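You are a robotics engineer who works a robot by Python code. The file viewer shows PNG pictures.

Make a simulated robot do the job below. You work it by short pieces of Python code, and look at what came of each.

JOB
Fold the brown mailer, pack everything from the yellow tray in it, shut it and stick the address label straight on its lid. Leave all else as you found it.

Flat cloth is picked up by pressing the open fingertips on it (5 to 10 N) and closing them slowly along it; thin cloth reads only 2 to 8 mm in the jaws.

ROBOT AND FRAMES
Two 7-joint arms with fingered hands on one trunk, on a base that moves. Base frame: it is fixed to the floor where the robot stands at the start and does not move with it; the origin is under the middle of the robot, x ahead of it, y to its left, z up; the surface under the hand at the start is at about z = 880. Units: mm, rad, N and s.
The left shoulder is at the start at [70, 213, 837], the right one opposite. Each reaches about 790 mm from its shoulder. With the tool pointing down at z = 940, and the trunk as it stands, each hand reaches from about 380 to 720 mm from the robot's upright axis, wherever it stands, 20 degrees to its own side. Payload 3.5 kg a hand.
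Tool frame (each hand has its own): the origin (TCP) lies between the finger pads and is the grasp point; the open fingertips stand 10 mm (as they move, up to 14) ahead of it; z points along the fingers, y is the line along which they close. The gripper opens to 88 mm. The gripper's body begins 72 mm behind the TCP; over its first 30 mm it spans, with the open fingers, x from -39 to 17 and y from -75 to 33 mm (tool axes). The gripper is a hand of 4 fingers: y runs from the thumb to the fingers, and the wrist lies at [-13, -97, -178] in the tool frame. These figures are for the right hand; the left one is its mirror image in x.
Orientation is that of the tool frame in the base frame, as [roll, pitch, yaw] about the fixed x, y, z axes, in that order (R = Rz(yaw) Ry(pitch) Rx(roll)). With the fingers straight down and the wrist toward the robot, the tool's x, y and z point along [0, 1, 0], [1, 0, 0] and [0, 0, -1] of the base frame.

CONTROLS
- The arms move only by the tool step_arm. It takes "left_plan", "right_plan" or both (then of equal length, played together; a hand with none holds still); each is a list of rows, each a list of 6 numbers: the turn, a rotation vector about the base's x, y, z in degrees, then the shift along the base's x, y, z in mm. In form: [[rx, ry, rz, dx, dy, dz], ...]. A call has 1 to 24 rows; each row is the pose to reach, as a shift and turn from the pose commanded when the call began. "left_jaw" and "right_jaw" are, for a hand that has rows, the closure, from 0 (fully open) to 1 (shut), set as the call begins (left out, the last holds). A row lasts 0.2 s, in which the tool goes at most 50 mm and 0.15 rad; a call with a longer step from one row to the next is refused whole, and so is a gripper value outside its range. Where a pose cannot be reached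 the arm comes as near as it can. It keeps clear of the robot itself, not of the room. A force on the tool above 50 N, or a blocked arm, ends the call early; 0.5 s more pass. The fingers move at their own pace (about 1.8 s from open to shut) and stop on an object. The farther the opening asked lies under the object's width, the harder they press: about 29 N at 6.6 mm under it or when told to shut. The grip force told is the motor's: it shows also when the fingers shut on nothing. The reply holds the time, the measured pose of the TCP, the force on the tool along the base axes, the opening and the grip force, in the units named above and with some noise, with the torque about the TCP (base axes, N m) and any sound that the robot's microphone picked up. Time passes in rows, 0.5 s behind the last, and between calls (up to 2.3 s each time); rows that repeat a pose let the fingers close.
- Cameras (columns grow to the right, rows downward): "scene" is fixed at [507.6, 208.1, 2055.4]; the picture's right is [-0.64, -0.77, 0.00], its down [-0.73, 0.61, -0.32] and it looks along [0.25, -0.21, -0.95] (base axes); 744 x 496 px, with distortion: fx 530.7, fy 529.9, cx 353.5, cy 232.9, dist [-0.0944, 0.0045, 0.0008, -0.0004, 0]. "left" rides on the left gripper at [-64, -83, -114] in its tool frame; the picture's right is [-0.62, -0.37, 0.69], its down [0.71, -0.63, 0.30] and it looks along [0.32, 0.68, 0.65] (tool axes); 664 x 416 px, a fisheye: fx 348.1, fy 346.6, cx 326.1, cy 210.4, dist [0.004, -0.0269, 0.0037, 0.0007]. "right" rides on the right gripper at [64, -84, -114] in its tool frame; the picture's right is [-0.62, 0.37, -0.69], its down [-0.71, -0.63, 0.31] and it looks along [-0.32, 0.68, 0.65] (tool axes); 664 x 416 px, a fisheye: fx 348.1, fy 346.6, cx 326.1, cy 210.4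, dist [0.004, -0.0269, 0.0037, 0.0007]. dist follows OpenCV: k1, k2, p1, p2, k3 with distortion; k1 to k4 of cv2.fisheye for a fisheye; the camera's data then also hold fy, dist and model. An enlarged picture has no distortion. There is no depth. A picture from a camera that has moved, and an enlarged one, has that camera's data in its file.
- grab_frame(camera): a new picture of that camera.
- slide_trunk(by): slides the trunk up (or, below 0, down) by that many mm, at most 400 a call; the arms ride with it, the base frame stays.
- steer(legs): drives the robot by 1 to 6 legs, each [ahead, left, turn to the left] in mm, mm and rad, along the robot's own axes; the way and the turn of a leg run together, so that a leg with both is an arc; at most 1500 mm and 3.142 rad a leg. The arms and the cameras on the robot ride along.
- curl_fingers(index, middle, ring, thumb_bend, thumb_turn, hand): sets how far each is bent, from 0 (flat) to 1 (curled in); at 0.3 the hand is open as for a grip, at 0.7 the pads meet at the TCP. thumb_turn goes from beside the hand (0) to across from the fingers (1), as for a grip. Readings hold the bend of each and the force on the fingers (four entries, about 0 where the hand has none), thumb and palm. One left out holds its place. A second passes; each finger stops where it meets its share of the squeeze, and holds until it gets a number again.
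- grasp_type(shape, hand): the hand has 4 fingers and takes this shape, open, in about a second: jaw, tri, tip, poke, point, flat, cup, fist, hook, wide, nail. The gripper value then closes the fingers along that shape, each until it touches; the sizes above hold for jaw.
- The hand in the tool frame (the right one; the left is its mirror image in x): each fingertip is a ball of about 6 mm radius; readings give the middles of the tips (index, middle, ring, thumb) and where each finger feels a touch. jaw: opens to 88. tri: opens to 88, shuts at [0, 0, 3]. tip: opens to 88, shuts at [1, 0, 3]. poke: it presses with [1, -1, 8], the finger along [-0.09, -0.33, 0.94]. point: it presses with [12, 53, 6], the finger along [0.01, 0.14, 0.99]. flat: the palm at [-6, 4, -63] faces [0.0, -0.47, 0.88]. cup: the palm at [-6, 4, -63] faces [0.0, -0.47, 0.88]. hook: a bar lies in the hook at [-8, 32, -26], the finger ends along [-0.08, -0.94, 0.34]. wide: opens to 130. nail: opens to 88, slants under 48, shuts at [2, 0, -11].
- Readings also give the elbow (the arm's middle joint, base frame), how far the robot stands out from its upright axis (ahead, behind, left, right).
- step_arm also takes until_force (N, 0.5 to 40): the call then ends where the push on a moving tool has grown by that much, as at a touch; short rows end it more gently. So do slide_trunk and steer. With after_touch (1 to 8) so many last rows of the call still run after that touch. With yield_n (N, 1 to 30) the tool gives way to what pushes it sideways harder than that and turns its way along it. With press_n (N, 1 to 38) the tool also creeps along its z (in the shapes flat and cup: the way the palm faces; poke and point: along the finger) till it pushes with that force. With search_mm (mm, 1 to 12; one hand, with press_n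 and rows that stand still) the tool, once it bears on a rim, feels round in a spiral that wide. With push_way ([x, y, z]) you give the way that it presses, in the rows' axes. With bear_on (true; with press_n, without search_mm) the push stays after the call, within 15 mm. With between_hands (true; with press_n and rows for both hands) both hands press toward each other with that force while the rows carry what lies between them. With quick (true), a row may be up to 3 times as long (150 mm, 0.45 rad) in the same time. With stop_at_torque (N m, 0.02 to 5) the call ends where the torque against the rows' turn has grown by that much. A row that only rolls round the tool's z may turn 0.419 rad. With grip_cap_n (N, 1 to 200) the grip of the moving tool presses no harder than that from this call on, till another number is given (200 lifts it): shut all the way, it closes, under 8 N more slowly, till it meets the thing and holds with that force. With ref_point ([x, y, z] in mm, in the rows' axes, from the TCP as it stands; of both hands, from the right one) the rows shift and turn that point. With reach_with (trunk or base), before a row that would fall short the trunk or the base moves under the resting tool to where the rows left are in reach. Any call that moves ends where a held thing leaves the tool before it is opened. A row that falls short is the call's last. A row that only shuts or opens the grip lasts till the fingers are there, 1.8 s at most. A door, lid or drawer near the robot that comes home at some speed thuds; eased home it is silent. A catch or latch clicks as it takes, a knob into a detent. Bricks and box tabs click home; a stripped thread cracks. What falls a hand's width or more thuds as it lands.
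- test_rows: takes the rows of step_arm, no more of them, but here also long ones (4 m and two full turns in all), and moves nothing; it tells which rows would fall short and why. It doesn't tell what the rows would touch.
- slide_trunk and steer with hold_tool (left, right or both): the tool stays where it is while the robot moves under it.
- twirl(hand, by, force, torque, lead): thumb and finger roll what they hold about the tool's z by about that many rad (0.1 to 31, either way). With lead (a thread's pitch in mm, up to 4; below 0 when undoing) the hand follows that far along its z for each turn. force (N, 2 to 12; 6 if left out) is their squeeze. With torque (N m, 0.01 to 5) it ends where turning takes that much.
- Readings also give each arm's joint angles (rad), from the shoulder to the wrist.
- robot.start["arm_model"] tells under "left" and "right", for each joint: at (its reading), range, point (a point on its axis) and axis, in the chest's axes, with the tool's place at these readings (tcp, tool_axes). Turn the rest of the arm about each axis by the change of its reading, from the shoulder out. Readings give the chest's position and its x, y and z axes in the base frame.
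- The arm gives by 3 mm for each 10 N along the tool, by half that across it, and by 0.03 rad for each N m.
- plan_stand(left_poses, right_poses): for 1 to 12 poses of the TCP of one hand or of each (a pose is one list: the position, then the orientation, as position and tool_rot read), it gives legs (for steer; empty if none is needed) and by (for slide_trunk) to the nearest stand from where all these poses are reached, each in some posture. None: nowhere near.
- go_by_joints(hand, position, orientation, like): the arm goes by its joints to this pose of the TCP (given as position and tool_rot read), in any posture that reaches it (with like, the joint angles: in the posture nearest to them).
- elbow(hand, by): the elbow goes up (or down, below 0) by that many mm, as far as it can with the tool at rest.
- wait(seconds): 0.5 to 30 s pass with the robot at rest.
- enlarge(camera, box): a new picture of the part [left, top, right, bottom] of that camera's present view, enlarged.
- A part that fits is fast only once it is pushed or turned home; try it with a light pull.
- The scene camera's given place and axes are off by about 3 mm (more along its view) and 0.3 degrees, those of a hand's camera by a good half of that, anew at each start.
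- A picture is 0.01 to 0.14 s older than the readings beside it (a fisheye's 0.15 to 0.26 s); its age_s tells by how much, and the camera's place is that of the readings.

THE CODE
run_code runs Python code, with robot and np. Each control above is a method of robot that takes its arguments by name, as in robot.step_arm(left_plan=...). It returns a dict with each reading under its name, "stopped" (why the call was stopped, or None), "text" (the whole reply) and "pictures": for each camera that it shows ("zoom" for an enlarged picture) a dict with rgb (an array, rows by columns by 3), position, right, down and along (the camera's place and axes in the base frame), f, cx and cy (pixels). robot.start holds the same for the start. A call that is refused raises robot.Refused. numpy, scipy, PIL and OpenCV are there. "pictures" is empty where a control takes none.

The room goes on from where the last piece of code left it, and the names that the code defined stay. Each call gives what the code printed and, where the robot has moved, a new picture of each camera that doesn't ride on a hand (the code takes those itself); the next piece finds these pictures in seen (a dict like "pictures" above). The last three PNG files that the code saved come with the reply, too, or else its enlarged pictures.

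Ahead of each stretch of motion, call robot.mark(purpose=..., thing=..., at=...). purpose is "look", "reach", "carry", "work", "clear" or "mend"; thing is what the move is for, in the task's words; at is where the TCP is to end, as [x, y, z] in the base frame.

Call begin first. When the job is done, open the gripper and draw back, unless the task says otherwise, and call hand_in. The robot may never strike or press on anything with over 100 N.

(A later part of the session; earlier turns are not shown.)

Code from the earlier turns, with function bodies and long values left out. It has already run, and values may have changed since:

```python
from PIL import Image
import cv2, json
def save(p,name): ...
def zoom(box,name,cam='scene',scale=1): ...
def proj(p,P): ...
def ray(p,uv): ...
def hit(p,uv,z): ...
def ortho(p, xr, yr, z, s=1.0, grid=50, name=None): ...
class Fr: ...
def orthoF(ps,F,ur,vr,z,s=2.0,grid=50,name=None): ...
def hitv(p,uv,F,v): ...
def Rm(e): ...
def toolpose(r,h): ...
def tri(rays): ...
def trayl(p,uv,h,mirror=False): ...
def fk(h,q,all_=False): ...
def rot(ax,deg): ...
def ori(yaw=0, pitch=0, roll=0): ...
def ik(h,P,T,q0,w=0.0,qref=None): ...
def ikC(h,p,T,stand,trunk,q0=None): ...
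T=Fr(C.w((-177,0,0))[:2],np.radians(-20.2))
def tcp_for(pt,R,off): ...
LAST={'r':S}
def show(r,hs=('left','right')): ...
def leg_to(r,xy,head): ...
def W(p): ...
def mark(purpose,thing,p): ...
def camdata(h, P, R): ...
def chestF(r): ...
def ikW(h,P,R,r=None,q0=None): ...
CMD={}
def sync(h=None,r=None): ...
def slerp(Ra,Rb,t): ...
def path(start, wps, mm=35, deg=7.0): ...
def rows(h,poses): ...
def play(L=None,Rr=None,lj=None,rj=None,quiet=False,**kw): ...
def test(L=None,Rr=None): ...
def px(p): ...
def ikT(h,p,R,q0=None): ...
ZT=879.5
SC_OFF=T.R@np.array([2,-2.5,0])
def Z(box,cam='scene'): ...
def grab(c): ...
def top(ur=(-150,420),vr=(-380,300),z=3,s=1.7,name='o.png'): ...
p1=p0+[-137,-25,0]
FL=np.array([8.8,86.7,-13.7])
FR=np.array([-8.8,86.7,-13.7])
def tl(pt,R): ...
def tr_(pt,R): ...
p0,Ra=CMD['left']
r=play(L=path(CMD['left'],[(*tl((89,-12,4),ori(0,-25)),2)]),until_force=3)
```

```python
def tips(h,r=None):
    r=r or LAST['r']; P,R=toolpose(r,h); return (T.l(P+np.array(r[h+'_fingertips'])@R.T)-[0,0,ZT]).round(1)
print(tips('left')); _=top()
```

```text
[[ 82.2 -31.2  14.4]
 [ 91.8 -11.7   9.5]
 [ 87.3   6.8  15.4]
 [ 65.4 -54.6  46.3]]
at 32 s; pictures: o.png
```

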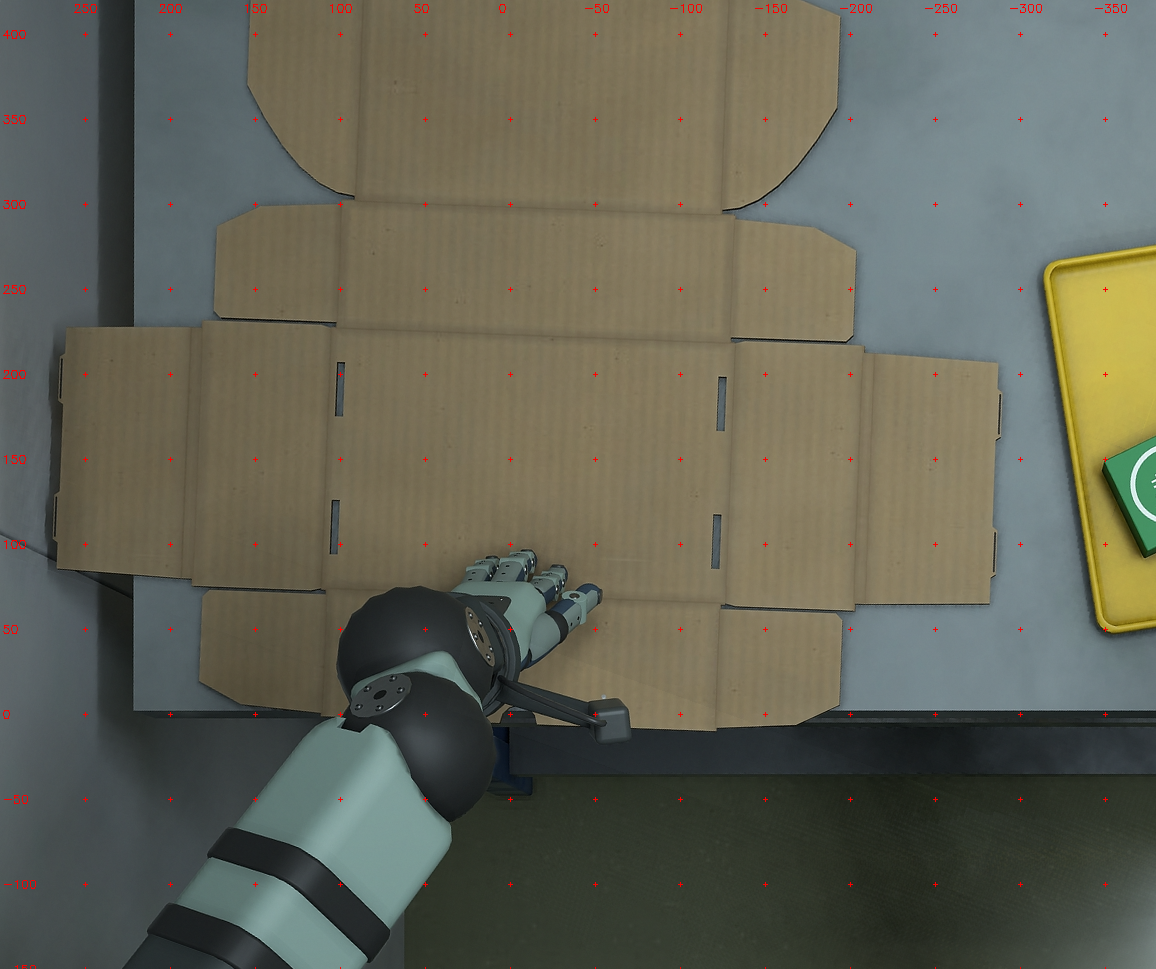

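```python
sync('left'); p0,Ra=CMD['left']; p1=p0+[-84,-15,0]
mark('work','brown mailer',p1)
r=play(L=[(p0,Ra)]*4+path((p0,Ra),[(p1,None,10)]),press_n=5)
print(tips('left'),r['left_joint angles'])
_=top()
```

```text
t 35.3 stopped None
  left T [-78.8 -35.7  32.5] y [ 0.9   0.   -0.44] z [-0.44 -0.   -0.9 ] F [0.5 0.2 0. ] w 0.0 g 0.1 ff [0.0, 0.8, 0.1, 0.0, 0.0, 0.0] elbow [-288.  108.  377.]
  > left_touch: [-, [9.4, 92.2, -13.4], -, -]
[[ -1.3 -46.3  14. ]
 [  9.8 -27.4   8.1]
 [  3.8  -8.3  15.1]
 [-18.  -69.6  46. ]] [2.916, 0.59, 0.487, 2.276, 0.829, -0.52, -0.195]
at 35 s; pictures: scene, o.png
```

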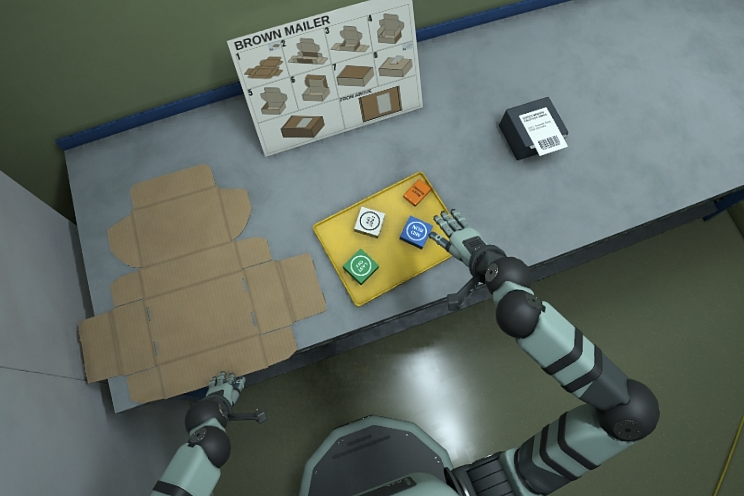

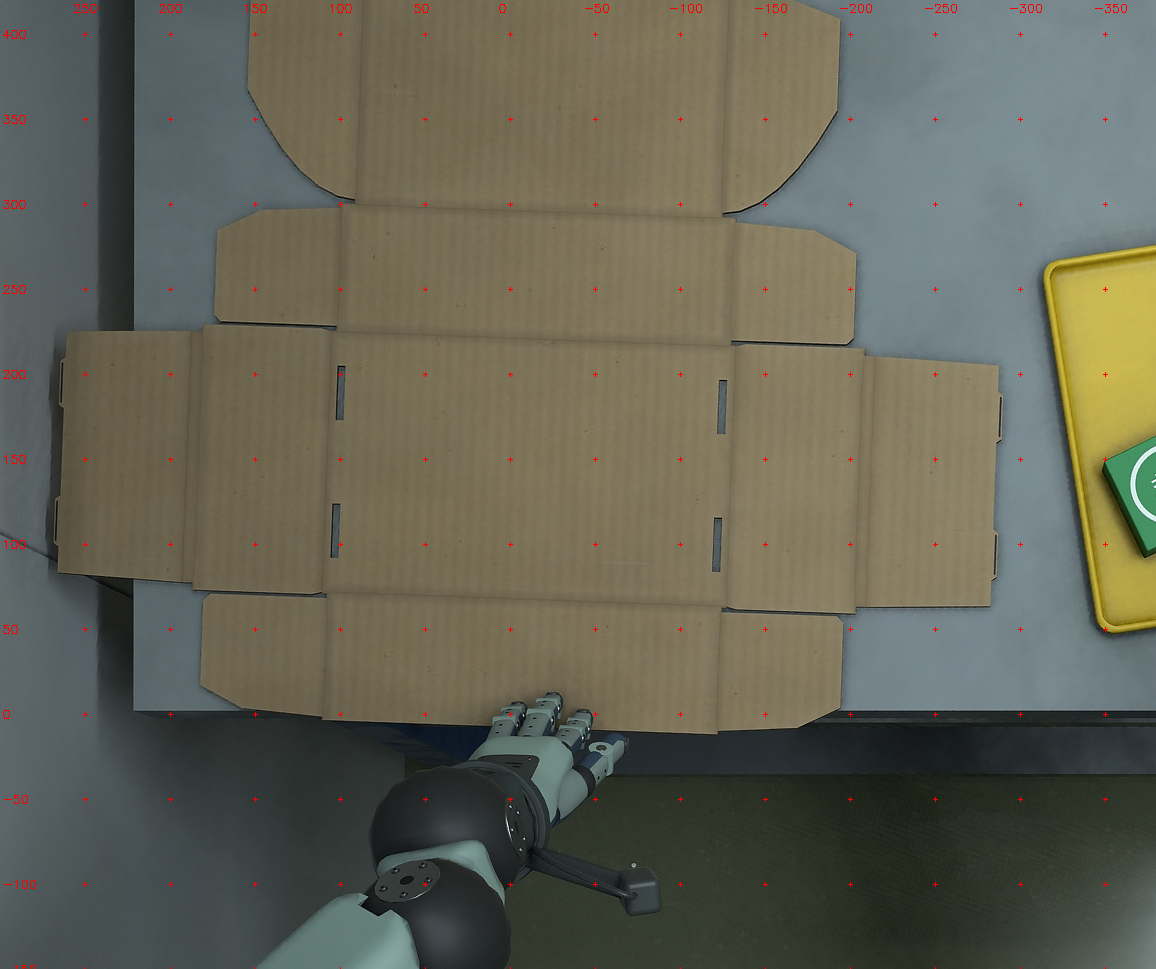

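```python
sync('left'); p0,Ra=CMD['left']; d=tips('left')[1]-p0
tgt=np.array([79,-12,9.5])-d
mark('mend','brown mailer',tgt)
r=play(L=path((p0,Ra),[(p0+[8,2,10],None,15),(tgt+[-5,0,9],None,30),(tgt,None,5)]))
print(tips('left')[1])
p0,Ra=CMD['left']
mark('work','brown mailer',p0+[-70,-15,0])
r=play(L=[(p0,Ra)]*5+path((p0,Ra),[(p0+[-20,-4,0],None,4)]),press_n=10,push_way=[0,0,-1],bear_on=True)
print(tips('left')[1],r['left_bend']); print(r['text'][-400:])
_=top()
```

```text
t 37.1 stopped None
  left T [-10.7 -20.   33.1] y [ 0.9   0.   -0.44] z [-0.44 -0.   -0.9 ] F [-0.6 -0.   1.3] w 0.0 g 0.0 ff [0.1, 0.7, 0.0, 0.0, 0.1, 0.0] elbow [-236.  107.  355.]
  > left_touch: [-, [8.6, 90.9, -11.0], -, -]
[ 76.8 -10.7   9. ]
t 39.8 stopped None
  left T [-26.  -25.6  26.2] y [ 0.91  0.   -0.41] z [-0.41 -0.   -0.91] F [3.2 1.1 7.3] w 0.0 g 0.1 ff [0.0, 8.1, 0.0, 0.0, 0.1, 0.0] elbow [-251.  118.  359.]
  > left_touch: [-, [8.3, 96.5, -19.8], -, -]
[ 67.2 -16.7   8.1] [0.01, 0.0, 0.0, 0.7, 0.0]
3, 1.145, -0.461, -0.689]
right_elbow: [246.8, -103.3, 1243.1]
left joints allow a turn about the tool's z of: [2.793, -1.745]
trunk travel left (down, up): [-580.0, 260.0]
robot x, y, heading: [247.0, 310.1, -0.354]
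stands out: [578.0, 265.0, 444.0, 471.0]
chest position: [253.9, 309.5, 1016.1]
chest axes: [[0.938, -0.3465, -0.002], [0.3465, 0.938, 0.0004], [0.0018, -0.0011, 1.0]]
stops so far: 2
at 40 s; pictures: scene, o.png
```

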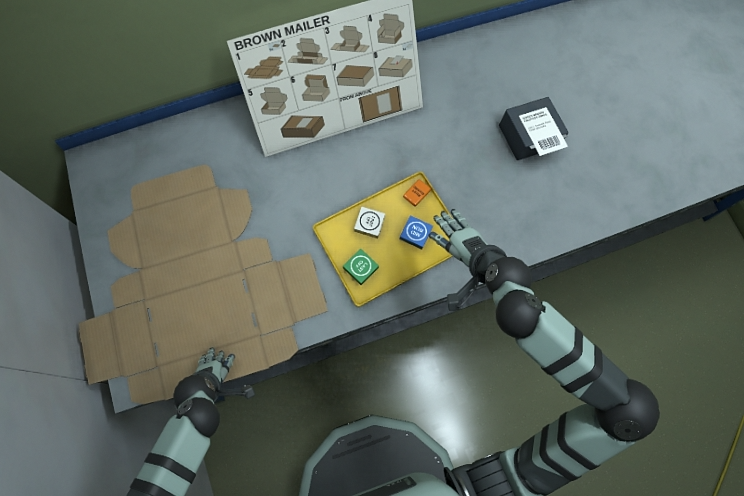

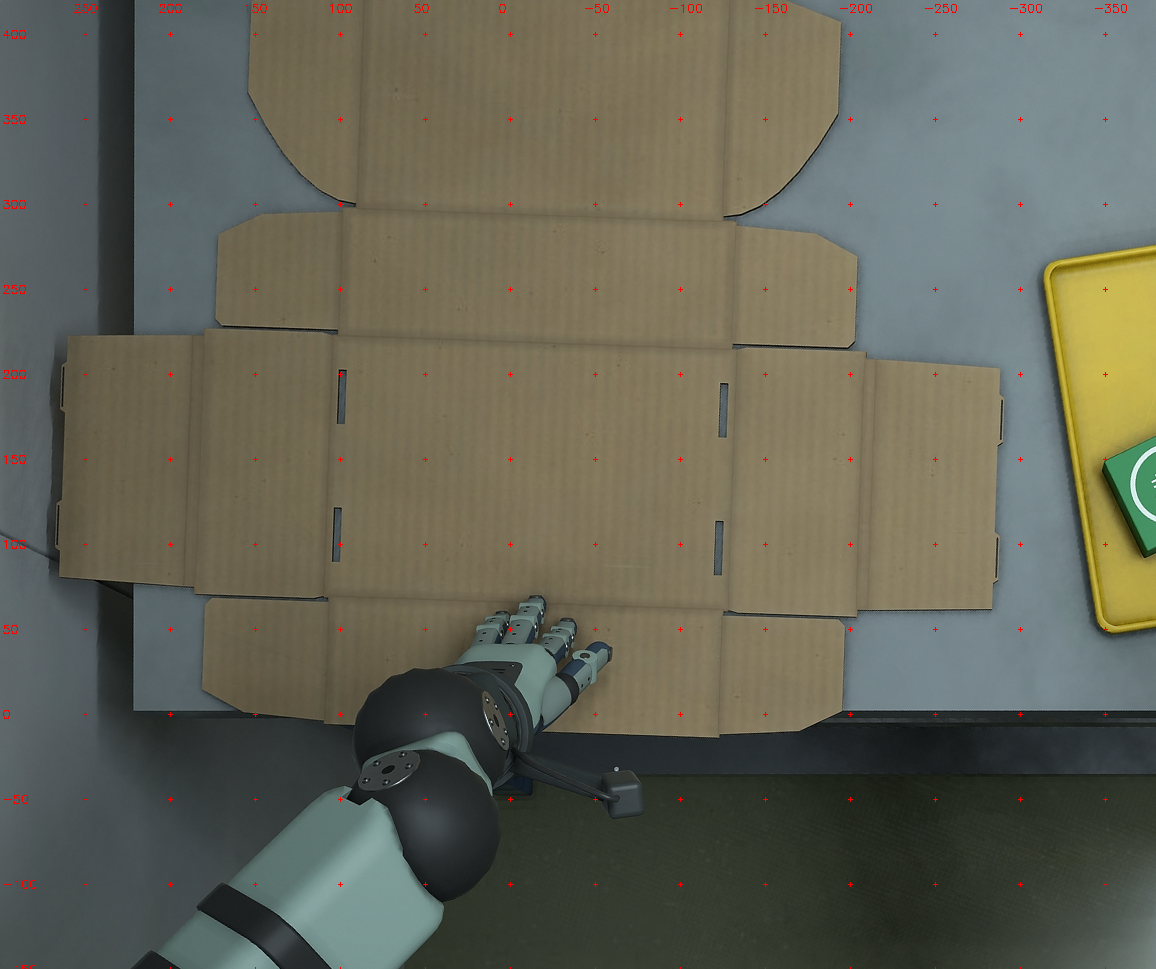

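```python
FL=np.array([9.4,88.2,-16.3]); FR=np.array(LAST['r']['right_fingertips'][1]); print(FR)
for pt,o in [((238,198,6),(10,-30)),((238,198,6),(20,-30)),((116,179,6),(10,-30)),((116,179,6),(20,-30))]:
    p,R=tl(pt,ori(*o)); q,e,pts=ikT('left',p,R); print(pt,o,round(e,1),q,'elbow',pts[3].round(0),'j5',pts[4].round(0),'j6',pts[5].round(0))
for pt,o in [((224,-236,6),(25,-30)),((116,-255,6),(25,-30))]:
    p,R=tr_(pt,ori(*o)); q,e,pts=ikT('right',p,R); print(pt,o,round(e,1),q,'elbow',pts[3].round(0),'j5',pts[4].round(0),'j6',pts[5].round(0))
```

```text
[ -8.8  86.7 -13.7]
(238, 198, 6) (10, -30) 0.0 [ 2.03  0.36 -0.1   0.5   0.24 -1.37 -0.43] elbow [-108.   66.  232.] j5 [100. 147. 245.] j6 [159. 187. 238.]
(238, 198, 6) (20, -30) 0.0 [ 2.04  0.33 -0.09  0.53  0.3  -1.35 -0.28] elbow [-106.   57.  237.] j5 [104. 131. 246.] j6 [162. 174. 238.]
(116, 179, 6) (10, -30) 0.0 [ 2.6   0.58  0.15  1.43  0.88 -0.8  -0.81] elbow [-215.  117.  335.] j5 [  2. 124. 284.] j6 [ 37. 168. 238.]
(116, 179, 6) (20, -30) 0.0 [ 2.58  0.58  0.21  1.43  0.95 -0.77 -0.63] elbow [-211.  116.  334.] j5 [  7. 111. 285.] j6 [ 40. 155. 238.]
(224, -236, 6) (25, -30) 0.0 [ 2.11 -0.32  0.35  0.65  0.51 -1.27 -0.5 ] elbow [-116. -366.  256.] j5 [  85. -269.  254.] j6 [ 156. -272.  240.]
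(116, -255, 6) (25, -30) 0.0 [ 2.35  0.03  0.92  1.43  0.98 -0.76 -0.59] elbow [-146. -454.  333.] j5 [  -7. -286.  287.] j6 [  48. -291.  240.]
at 40 s; pictures: none, as the robot has not moved
```

```python
sync(); p0,Ra=CMD['left']
RL=ori(15,-30); RR=ori(25,-30)
mark('mend','brown mailer',tl((236,198,7),RL)[0])
Lp=path((p0,Ra),[(p0+[2,0,22],None,12),(*tl((200,165,45),RL),32),(*tl((236,198,16),RL),18)])
Rp=path(CMD['right'],[(*tr_((200,-265,70),RR),32),(*tr_((223,-236,16),RR),18)])
r=play(L=Lp,Rr=Rp); print(tips('left'),tips('right'),r['left_fingertips'],r['right_fingertips'],r['stands out'])
pl=grab('left'); pr=grab('right'); Image.fromarray(np.vstack([pl['rgb'],pr['rgb']])).save('h.png')
_=top()
```

```text
dev left [-1.4  3.3 -5. ]
t 43.6 stopped None
  left T [155.4 170.4  41. ] y [ 0.82  0.21 -0.53] z [-0.51 -0.14 -0.85] F [ 0.4 -0.5 -0.3] w 0.0 g 0.1 ff [0.0, 0.0, 0.0, 0.0, 0.1, 0.0] elbow [-99.  60. 211.]
  right T [ 144.8 -260.6   48.8] y [ 0.78  0.36 -0.5 ] z [-0.45 -0.21 -0.87] F [-0.4 -0.9  0.1] w 80.4 g 0.1 ff [0.0, 0.0, 0.0, 0.0, 0.1, 0.0] elbow [-118. -356.  250.]
[[232.1 180.2  14.5]
 [234.  199.5   7.1]
 [226.3 217.   14.8]
 [223.9 153.2  48.3]] [[ 213.6 -218.    26. ]
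 [ 222.8 -234.1   17.2]
 [ 229.  -251.2   25. ]
 [ 184.4 -205.1   59.5]] [[-9.7, 79.1, -18.0], [8.5, 88.7, -15.4], [27.4, 82.0, -20.5], [-34.0, 48.8, -38.7]] [[9.6, 81.0, -20.5], [-8.8, 86.7, -13.7], [-27.0, 81.5, -19.6], [33.6, 46.0, -39.0]] [682.0, 265.0, 493.0, 280.0]
at 44 s; pictures: scene, h.png, o.png
```

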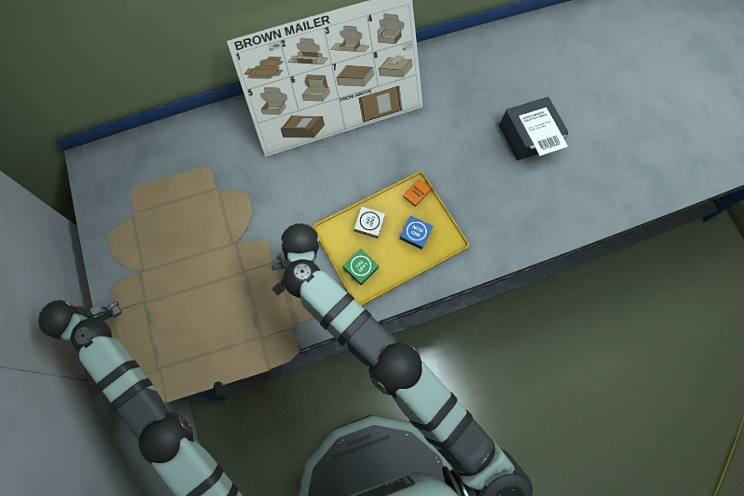

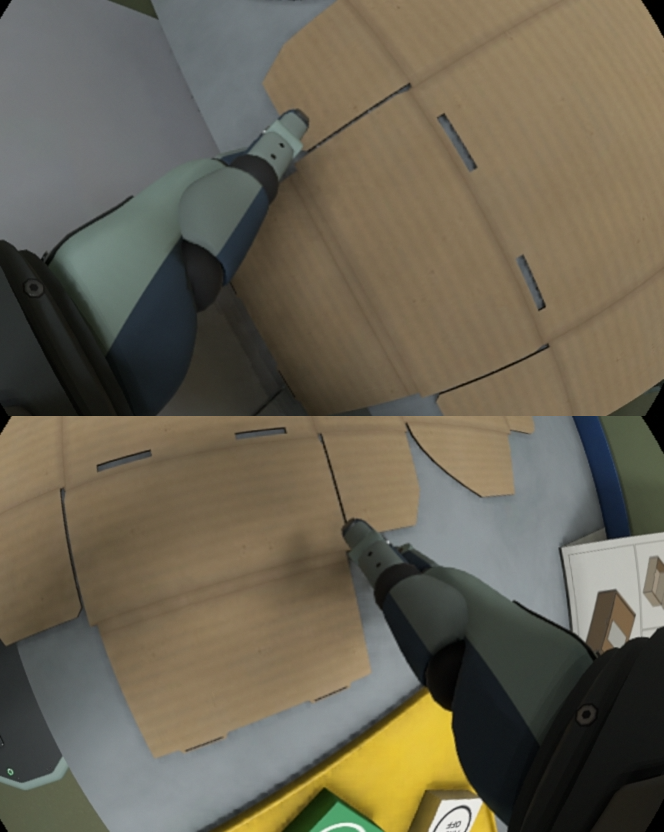

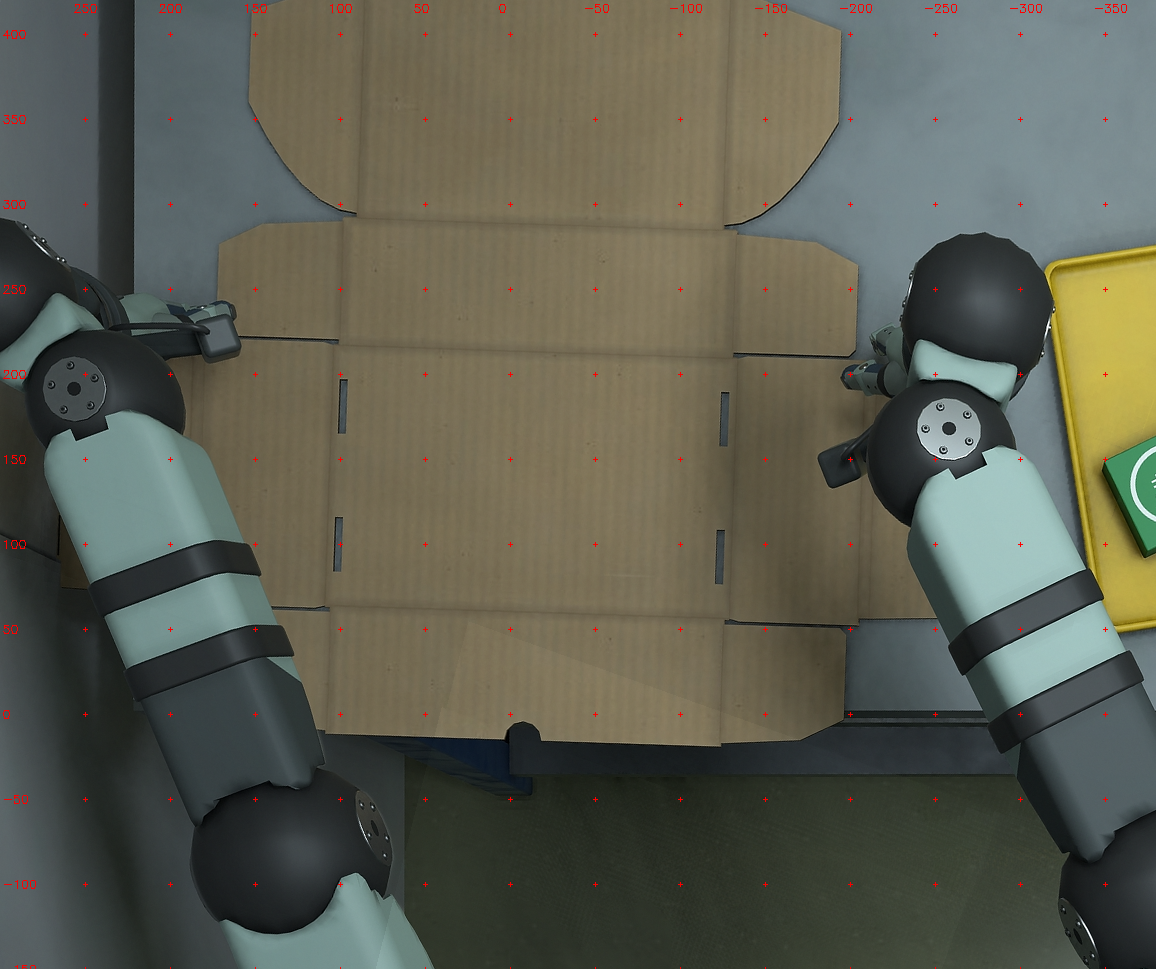

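```python
sync()
def tipto(h,pt,R=None,i=1):
    off=np.array(LAST['r'][h+'_fingertips'][i]); R=CMD[h][1] if R is None else R
    return (tcp_for(pt,R,off),R)
mark('work','brown mailer',tipto('right',(117,-249,6.5))[0])
Lp=path(CMD['left'],[(*tipto('left',(228,199,6.6)),2.1),(*tipto('left',(117,184,6.6)),8)])
Rp=path(CMD['right'],[(*tipto('right',(216,-234,6.4)),4.4),(*tipto('right',(117,-249,6.4)),7.2)])
print(len(Lp),len(Rp))
r=play(L=Lp,Rr=Rp); print(tips('left'),tips('right'),r['stands out'])
pl=grab('left'); pr=grab('right'); Image.fromarray(np.vstack([pl['rgb'],pr['rgb']])).save('h.png')
_=top()
```

```text
18 17
   dev left [-2.6 -0.4 -0.1]
t 48.3 stopped None
  left T [ 35.8 154.5  40.4] y [ 0.82  0.21 -0.53] z [-0.51 -0.14 -0.85] F [0.7 0.2 2.3] w 0.0 g 0.1 ff [0.1, 2.2, 0.1, 0.0, 0.0, 0.0] elbow [-209.  107.  338.]
  right T [  38.8 -276.    37.8] y [ 0.79  0.37 -0.5 ] z [-0.45 -0.21 -0.87] F [0.  0.4 1.4] w 80.4 g 0.1 ff [0.1, 1.6, 0.1, 0.0, 0.1, 0.1] elbow [-155. -446.  341.]
  > left_touch: [-, [9.1, 91.8, -13.0], -, -]
  > right_touch: [-, [-9.3, 90.9, -12.4], -, -]
[[116.2 164.8  15.4]
 [115.3 185.2   7.7]
 [106.6 201.4  14.3]
 [104.3 137.4  47.5]] [[ 107.6 -233.2   15.4]
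 [ 120.  -247.5    7.6]
 [ 123.1 -266.3   14.5]
 [  79.  -219.9   46.9]] [572.0, 265.0, 476.0, 278.0]
at 48 s; pictures: scene, h.png, o.png
```

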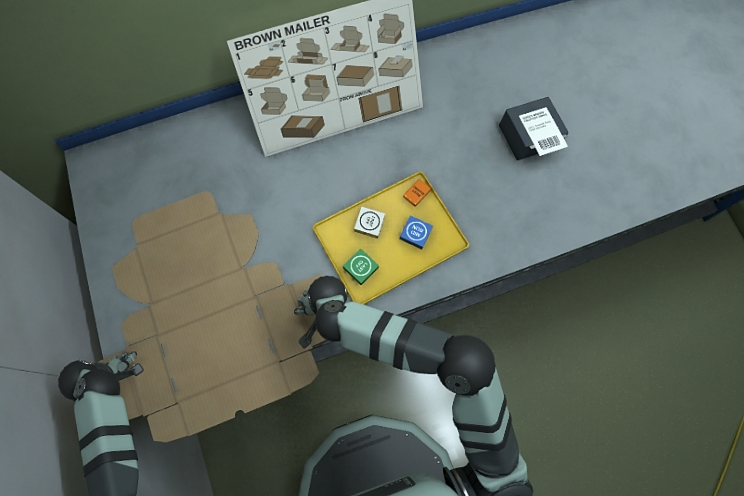

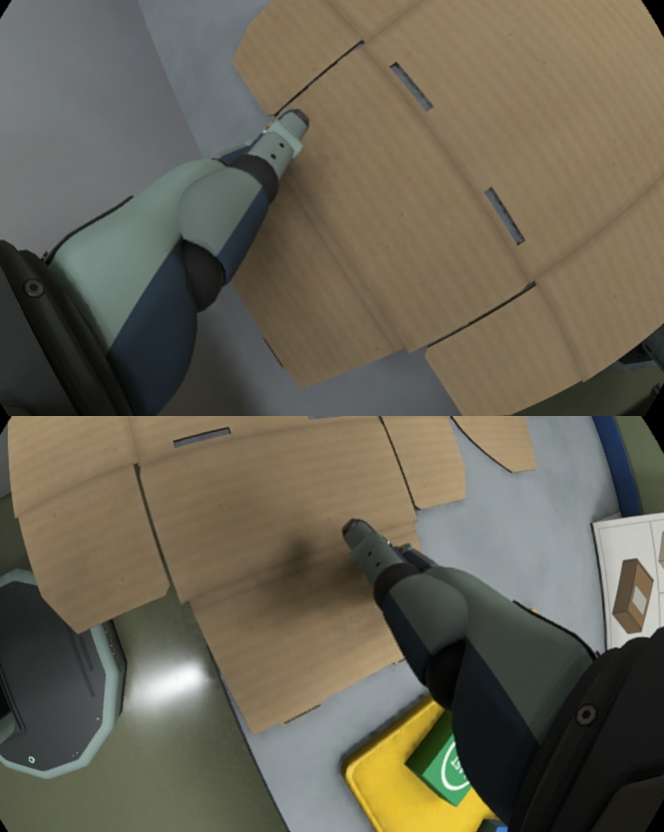

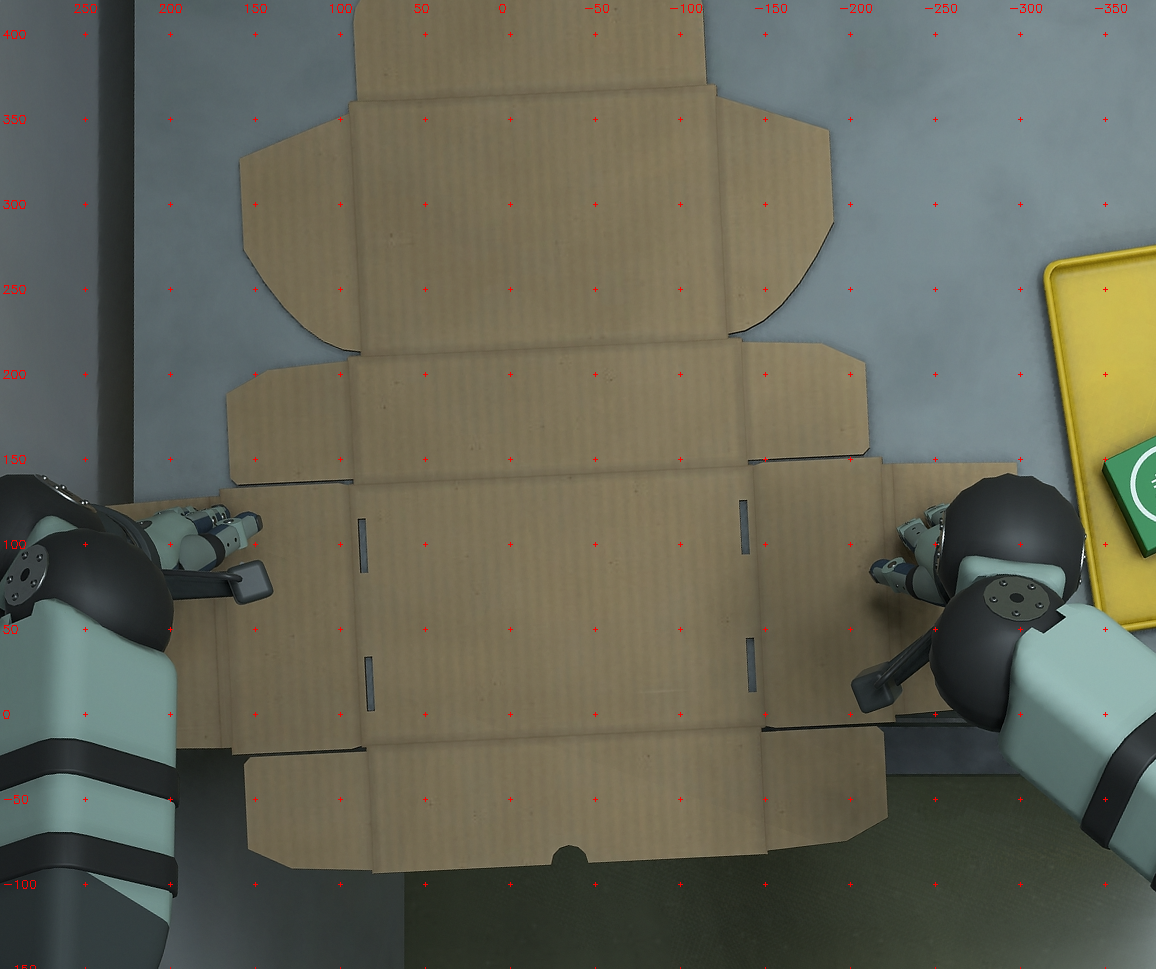

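```python
def mirv(pts): return [(a,-b) for a,b in pts]
def miru(pts): return [(-a,b) for a,b in pts]
ear=[(79.5,115),(79.5,185),(82.5,188),(133.5,188),(146,163),(149.5,115)]
dust=[(154,108),(158,125),(172,143),(190,157),(217,173),(271,173),(293.5,108)]
def rect(a,b,c,d): return [(a,c),(b,c),(b,d),(a,d)]
PAN={'base':(None,None,None,rect(-76.5,76.5,-118.5,118.5)),
 'F':('base',(-76.5,0),(0,1),rect(-151.5,-76.5,-115.5,115.5)),
 'B':('base',(76.5,0),(0,-1),rect(76.5,151.5,-115.5,115.5)),
 'eFL':('F',(0,115),(1,0),miru(ear)),'eFR':('F',(0,-115),(-1,0),mirv(miru(ear))),
 'eBL':('B',(0,115),(1,0),ear),'eBR':('B',(0,-115),(-1,0),mirv(ear)),
 'lid':('B',(151.5,0),(0,-1),rect(151.5,300.5,-108,108)),
 'tuck':('lid',(300.5,0),(0,-1),[(300.5,-103),(348,-103),(363.5,-96.5),(370,-81),(370,81),(363.5,96.5),(348,103),(300.5,103)]),
 'dL':('lid',(0,108),(1,0),dust),'dR':('lid',(0,-108),(-1,0),mirv(dust))}
for sname,sg in (('L',1),('R',-1)):
    f=(lambda x:x) if sg>0 else mirv
    PAN['o'+sname]=('base',(0,sg*118.5),(sg,0),f(rect(-78,78,118.5,194.5)))
    PAN['s'+sname]=('o'+sname,(0,sg*194.5),(sg,0),f(rect(-74,74,194.5,201.5)))
    PAN['i'+sname]=('s'+sname,(0,sg*201.5),(sg,0),f([(-74,201.5),(74,201.5),(70.5,274.5),(-70.5,274.5)]))
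BOX={'pose':[64,-27,2.7],'ang':{k:0. for k in PAN}}
def ptrans(k,box=None):
    box=box or BOX; par,h,ax,_=PAN[k]
    if par is None:
        R=rot('z',box['pose'][2]); t=np.array([box['pose'][0],box['pose'][1],1.5])
        if box.get('tilt'):
            Rt=rot('v',-box['tilt']); e=np.array([2.,0,0]); t=Rt@(t-e)+e; R=Rt@R
        return R,t
    R,t=ptrans(par,box); h=np.array([h[0],h[1],0.]); Rk=rot([ax[0],ax[1],0],box['ang'][k])
    return R@Rk, R@(h-Rk@h)+t
def ppt(k,uv,n=0,box=None):
    R,t=ptrans(k,box); return R@np.array([uv[0],uv[1],n])+t
def outline(k,box=None,n=0): return np.array([ppt(k,q,n,box) for q in PAN[k][3]])
def bx_(p): return rot('z',BOX['pose'][2])@np.array(p,float)+[BOX['pose'][0],BOX['pose'][1],0]
def overlay(p,box=None,scale=1.0,keys=None,col=(255,0,0),gain=1.0,extra=None):
    im=np.clip(p['rgb'].astype(float)*gain,0,255).astype(np.uint8)
    im=np.ascontiguousarray(cv2.resize(im,None,fx=scale,fy=scale,interpolation=cv2.INTER_CUBIC))
    for k in (keys if keys is not None else PAN):
        o=outline(k,box); o=np.vstack([o,o[:1]])
        pts=np.vstack([np.linspace(o[i],o[i+1],8) for i in range(len(o)-1)]); Pw=W(pts)
        if ((Pw-p['position'])@p['along']).min()<10: continue
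        uv=(proj(p,Pw)+0.5)*scale-0.5
        cv2.polylines(im,[np.round(uv*8).astype(np.int32)],False,col,1,cv2.LINE_AA,3)
    for e in (extra if extra is not None else []):
        uv=proj(p,W(e))*scale; cv2.drawMarker(im,(int(uv[0]),int(uv[1])),(0,255,255),cv2.MARKER_CROSS,8,1)
    return im
def sview(c,half=190,name='v.png',scale=1.6,**kw):
    sc=grab('scene'); uv=proj(sc,W(c)); f=half*530/(2055-ZT-c[2])/1.05
    x0=np.clip(uv[0]-1.5*f,0,744-3*f); y0=np.clip(uv[1]-f,0,496-2*f)
    p=Z([x0,y0,x0+3*f,y0+2*f]); Image.fromarray(overlay(p,scale=scale,**kw)).save(name); return p
# hand model: spheres in the tool frame (right hand; left mirrored)
def handsph(h,tipsT):
    m=np.array([1,1,1.]) if h=='right' else np.array([-1,1,1.]); t=np.array(tipsT,float)*m; S_=[]
    def seg(a,b,ra,rb,nm,n=6):
        for s in np.linspace(0,1,n): S_.append((np.array(a)*(1-s)+np.array(b)*s,ra*(1-s)+rb*s,nm))
    for i,(mcp,L,nm) in enumerate([((9,20,-56),72,'idx'),((-9,21,-55),78,'mid'),((-27,20,-56),72,'ring')]):
        mcp=np.array(mcp,float); d=t[i]-mcp; l=np.linalg.norm(d); n=np.array([0,d[2],-d[1]])/l
        b=np.sqrt(max(0,L*L-l*l))/2*0.8; p1=mcp+0.4*d+n*b; p2=mcp+0.75*d+n*b*0.75
        seg(mcp,p1,9,8,nm,4); seg(p1,p2,8,7,nm,4); seg(p2,t[i],7,6,nm,4)
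    cmc=np.array([8,-30,-80.]); d=t[3]-cmc; l=np.linalg.norm(d); b=np.sqrt(max(0,92**2-l*l))/2*0.8
    n=np.cross(d,np.cross(np.array([0.3,-1,0]),d)); n/=np.linalg.norm(n)
    p1=cmc+0.42*d+n*b; p2=cmc+0.75*d+n*b*0.8
    seg(cmc,p1,14,11,'thumb',4); seg(p1,p2,9,8,'thumb',4); seg(p2,t[3],8,6,'thumb',4)
    for x in (-26,-9,7): seg((x,14,-62),(x*0.8-2,-36,-100),13,16,'palm',5)
    ax=np.array([0,.605,.796]); e2=np.array([0,.796,-.605])
    for a in np.linspace(0,2*np.pi,10,endpoint=False): S_.append((np.array([-13,-52,-119])+25*(np.cos(a)*np.array([1,0,0])+np.sin(a)*e2),13,'ring_'))
    S_.append((np.array([-13,-70,-142.]),30,'wrist')); S_.append((np.array([-13,-97,-178.]),46,'wrist'))
    S_.append((np.array([68,-92,-122.]),19,'cam')); seg((15,-60,-122),(60,-88,-122),8,8,'cam',4)
    return np.array([s[0]*m for s in S_]),np.array([s[1] for s in S_]),[s[2] for s in S_]
def pdist(k,P,box=None):
    R,t=ptrans(k,box); q=(P-t)@R; poly=np.array(PAN[k][3],np.float32)
    d2=np.array([max(0,-cv2.pointPolygonTest(poly,(float(a),float(b)),True)) for a,b,_ in q])
    return np.hypot(d2,q[:,2])-1.5
def clear(h,pose,tipsT=None,box=None,thr=8,other=None):
    tipsT=LAST['r'][h+'_fingertips'] if tipsT is None else tipsT
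    c,rad,nm=handsph(h,tipsT); P=c@pose[1].T+pose[0]; out={}
    D={k:pdist(k,P,box)-rad for k in PAN}
    D['table']=np.hypot(np.maximum(0,2-P[:,0]),np.maximum(0,P[:,2]))-rad; D['wall']=295-P[:,1]-rad
    if other is not None:
        c2,r2,_=handsph(other[0],other[2] if len(other)>2 else LAST['r'][other[0]+'_fingertips']); Q=c2@other[1][1].T+other[1][0]
        D['other']=(np.linalg.norm(P[:,None]-Q[None],axis=2)-r2[None]).min(1)-rad-12
    for k,d in D.items():
        for n_ in set(nm):
            v=min(d[i] for i in range(len(nm)) if nm[i]==n_)
            if v<thr: out[k+':'+n_]=int(round(v))
    return out
_=sview((64,-27,0),300)
Lh=tipto('left',bx_((35,25,7)),ori(-5,-33))
import copy
for th,ctr in [(0,(-135,-32)),(35,(-130,12)),(60,(-111,41)),(90,(-84,56)),(115,(-60,55))]:
    b=copy.deepcopy(BOX); b['ang']['F']=th
    pose=tipto('right',bx_((ctr[0],-65,ctr[1])),ori(40,-7),2)
    q,e,pts=ikT('right',*pose)
    print(th,round(e,1),q,clear('right',pose,box=b,other=('left',Lh)),'| L',clear('left',Lh,box=b))
```

```text
0 0.0 [ 2.43 -0.19  1.31  2.16  0.81  0.06  0.15] {'F:ring': 0} | L {'base:idx': 6, 'base:mid': -2, 'base:ring': 5, 'table:mid': 1, 'table:ring': 8}
35 0.0 [ 2.51 -0.11  1.36  2.13  0.81 -0.09  0.11] {'F:ring': 6} | L {'base:idx': 6, 'base:mid': -2, 'base:ring': 5, 'table:mid': 1, 'table:ring': 8}
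60 0.0 [ 2.54 -0.06  1.35  2.05  0.81 -0.18  0.02] {'F:ring': 3} | L {'base:idx': 6, 'base:mid': -2, 'base:ring': 5, 'table:mid': 1, 'table:ring': 8}
90 0.0 [ 2.53 -0.04  1.31  1.96  0.8  -0.24 -0.08] {'F:mid': 5, 'F:ring': 0} | L {'base:idx': 6, 'base:mid': -2, 'base:ring': 5, 'table:mid': 1, 'table:ring': 8}
115 0.0 [ 2.5  -0.05  1.27  1.89  0.78 -0.25 -0.15] {'F:mid': 3, 'F:ring': 0} | L {'base:idx': 6, 'base:mid': -2, 'base:ring': 5, 'table:mid': 1, 'table:ring': 8}
at 48 s; pictures: v.png
```

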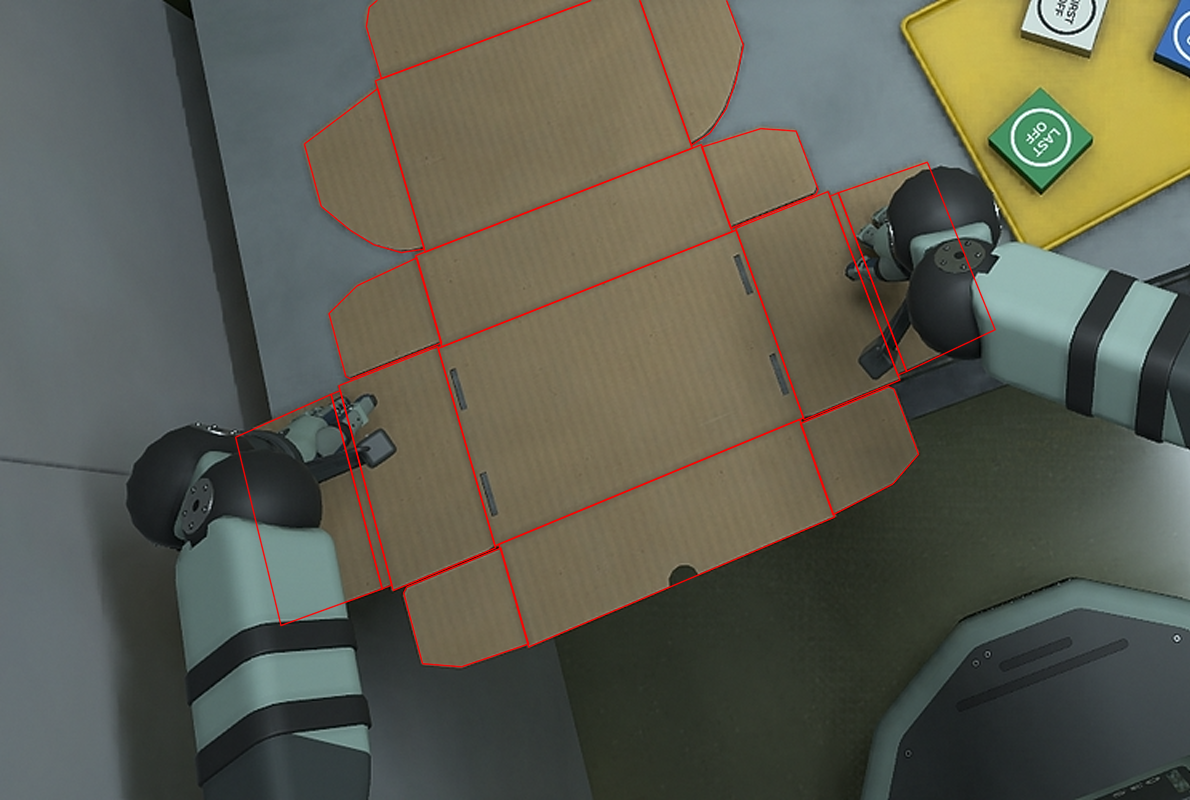

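```python
def Rt(pt,o,i=2): return tipto('right',bx_(pt),ori(*o),i)
def Lt(pt,o,i=1): return tipto('left',bx_(pt),ori(*o),i)
Lh=Lt((15,25,13),(-5,-42))
Lp=path(CMD['left'],[(CMD['left'][0]+[0,0,14],None,14),(*Lt((20,45,40),(-3,-40)),22),(*Lh,10)])
Rp=path(CMD['right'],[(CMD['right'][0]+[0,0,16],None,16),(*Rt((-120,-150,35),(40,-14)),32),(*Rt((-165,-100,5),(40,-7)),24),(*Rt((-160,-88,-28),(40,-7)),18),(*Rt((-136,-66,-35),(40,-7)),12)])
print(len(Lp),len(Rp))
for pp in Rp[1:]: print(clear('right',pp,thr=6),end=' ')
b=copy.deepcopy(BOX); b['ang']['F']=120; print(clear('left',Lh,box=b,thr=15))
test(Lp,Rp)
```

```text
12 16
{} {} {} {} {} {} {} {} {'F:mid': 2, 'F:ring': 4, 'eFR:ring': 5} {} {} {} {} {} {'F:ring': 3} {'base:idx': 12, 'base:mid': 4, 'base:ring': 11, 'table:mid': 7, 'table:ring': 14}
every row is in reach
left fingertips at the last pose, as now bent (base frame): [[809.0, 353.0, 901.0], [820.0, 369.0, 892.0], [825.0, 388.0, 899.0], [787.0, 337.0, 936.0]]
right fingertips at the last pose, as now bent (base frame): [[639.0, 362.0, 846.0], [652.0, 347.0, 840.0], [652.0, 328.0, 845.0], [602.0, 374.0, 868.0]]
at 48 s; pictures: scene
```

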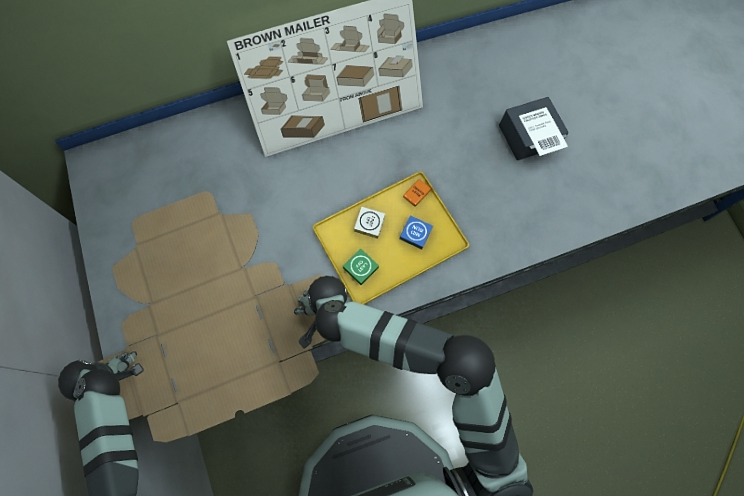

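```python
Rp=path(CMD['right'],[(CMD['right'][0]+[0,0,16],None,16),(*Rt((-125,-150,42),(40,-14)),32),(*Rt((-168,-102,22),(40,-7)),24),(*Rt((-165,-92,-26),(40,-7)),18),(*Rt((-136,-66,-36),(40,-7)),12)])
mark('reach','front wall of the mailer',Rp[-1][0])
r=play(L=Lp,Rr=Rp); print(tips('left')[1],tips('right')[2])
p0,Ra=CMD['left']
r=play(L=path((p0,Ra),[(p0+[0,0,-11],None,3)])+[(p0+[0,0,-11],Ra)]*2); print(tips('left'),r['left_fingertips'])
_=sview((64,-27,0),220)
```

```text
t 52.9 stopped None
  left T [-1.3 -4.8 60.7] y [ 0.74 -0.06 -0.67] z [-0.67  0.06 -0.74] F [-0.4 -0.1  0.8] w 0.0 g 0.1 ff [0.0, 0.0, 0.0, 0.0, 0.0, 0.1] elbow [-206.   37.  373.]
  right T [-150.3 -132.3  -46.6] y [ 0.76  0.64 -0.12] z [-0.09 -0.08 -0.99] F [-0.4  0.2  0.3] w 80.4 g 0.1 ff [0.0, 0.0, 0.0, 0.0, 0.0, 0.0] elbow [-188. -377.  355.]
[75.8 -1.6 13.5] [-69.2 -99.2 -37.1]
   dev left [-2.4 -1.2  4. ]
t 54.4 stopped None
  left T [-2.8 -5.3 52.9] y [ 0.76 -0.06 -0.65] z [-0.64  0.06 -0.76] F [-3.7  0.  14.5] w 0.0 g 0.1 ff [0.0, 14.2, 0.0, 0.1, 0.0, 0.0] elbow [-206.   44.  370.]
  > left_touch: [-, [7.0, 94.1, -14.6], -, -]
[[ 71.9 -21.8  16.4]
 [ 74.6  -2.3   7.3]
 [ 75.1  15.8  15.6]
 [ 56.4 -44.4  50.7]] [[-10.4, 81.4, -21.3], [9.2, 88.1, -14.9], [27.4, 82.0, -20.5], [-34.0, 48.8, -38.7]]
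at 54 s; pictures: scene, v.png
```

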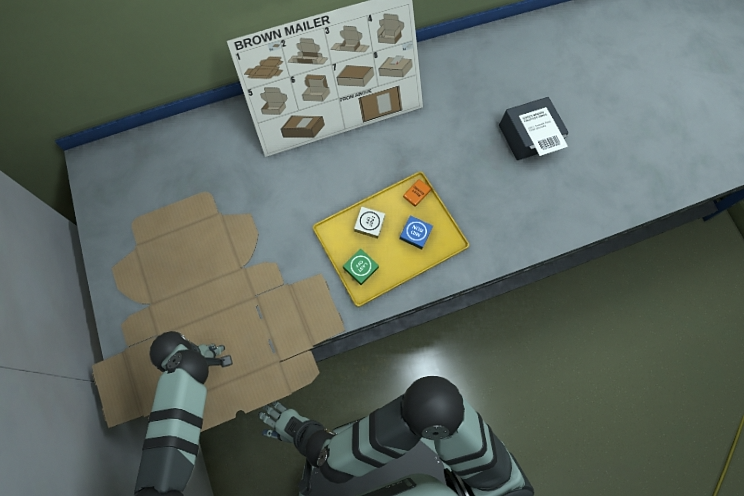

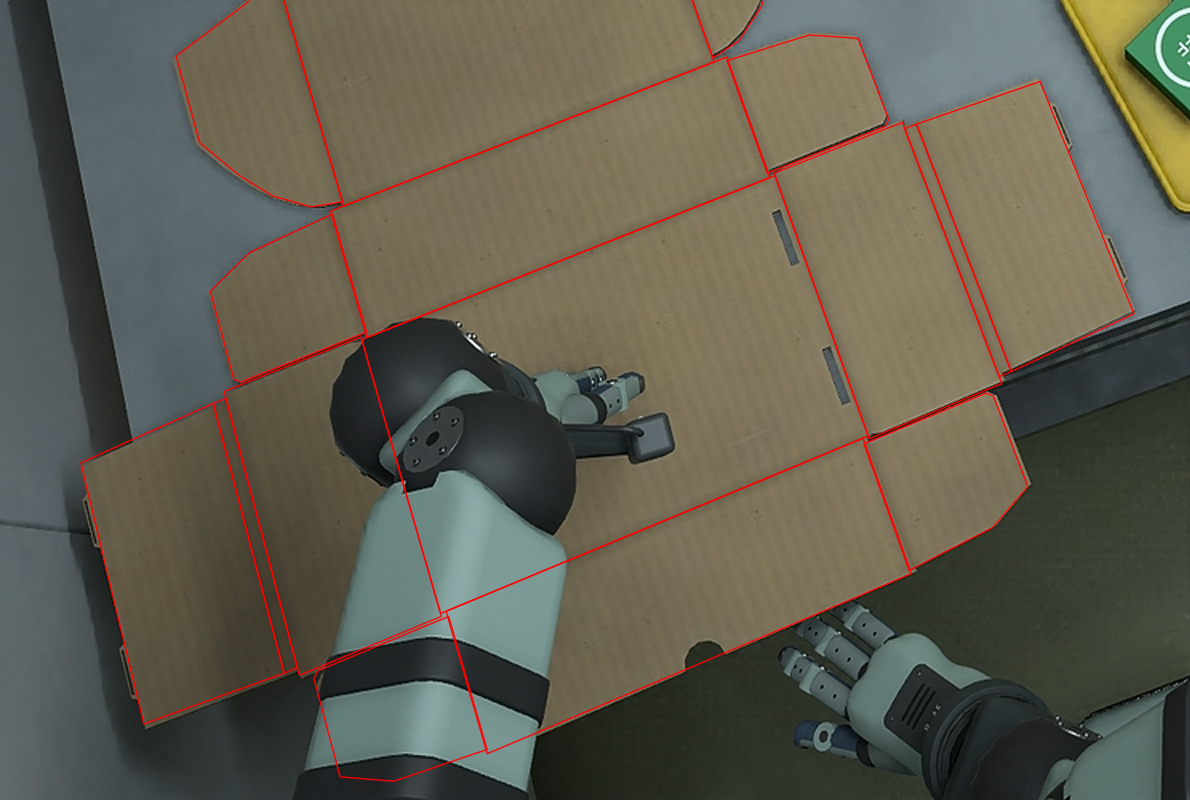

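```python
def arcF(th,r_=56,off=8.5):
    a=np.radians(th); return (-76.5-r_*np.cos(a)-off*np.sin(a), 1.5+r_*np.sin(a)-off*np.cos(a))
wps=[(*Rt((-132,-66,-10),(40,-7)),13),(*Rt((-129,-66,14),(40,-7)),12)]+[(*Rt((arcF(t)[0],-66,arcF(t)[1]),(40,-7)),12) for t in (35,47,59,71,82,93,103,112)]
Rp=path(CMD['right'],wps)
mark('work','front wall of the mailer',Rp[-1][0])
r=play(Rr=Rp+[Rp[-1]]*2); show(r,['left']); print(tips('right'),r['right_wrist_torque'])
BOX['ang']['F']=112
_=sview((30,-27,30),170)
pr=grab('right'); pl=grab('left'); Image.fromarray(np.vstack([overlay(pl),overlay(pr)])).save('h.png')
```

```text
dev right [-0.7  0.7  2.7]
t 58.3 stopped None
  right T [ -78.1 -128.    49.8] y [ 0.76  0.64 -0.11] z [-0.08 -0.07 -0.99] F [-3.5 -0.4  3.5] w 80.4 g 0.1 ff [0.0, 0.0, 5.8, 0.1, 0.0, 0.1] elbow [-201. -423.  377.]
  > left_touch: [-, [7.7, 92.4, -13.3], -, -]
  > right_touch: [-, -, [-31.3, 91.8, -25.4], -]
t 58.3 stopped None
  left T [ 1.4 -5.5 53.8] y [ 0.77 -0.06 -0.64] z [-0.64  0.06 -0.77] F [ 3.9  1.2 10.5] w 0.0 g 0.1 ff [0.1, 10.4, 0.1, 0.0, 0.0, 0.0] elbow [-205.   47.  369.]
  > left_touch: [-, [7.7, 92.4, -13.3], -, -]
  > right_touch: [-, -, [-31.3, 91.8, -25.4], -]
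[[-21.1 -67.3  61.1]
 [ -3.3 -76.1  56. ]
 [  7.  -91.7  65.8]
 [-60.4 -69.   82. ]] [0.0, -0.33, 0.13]
at 59 s; pictures: scene, v.png, h.png
```

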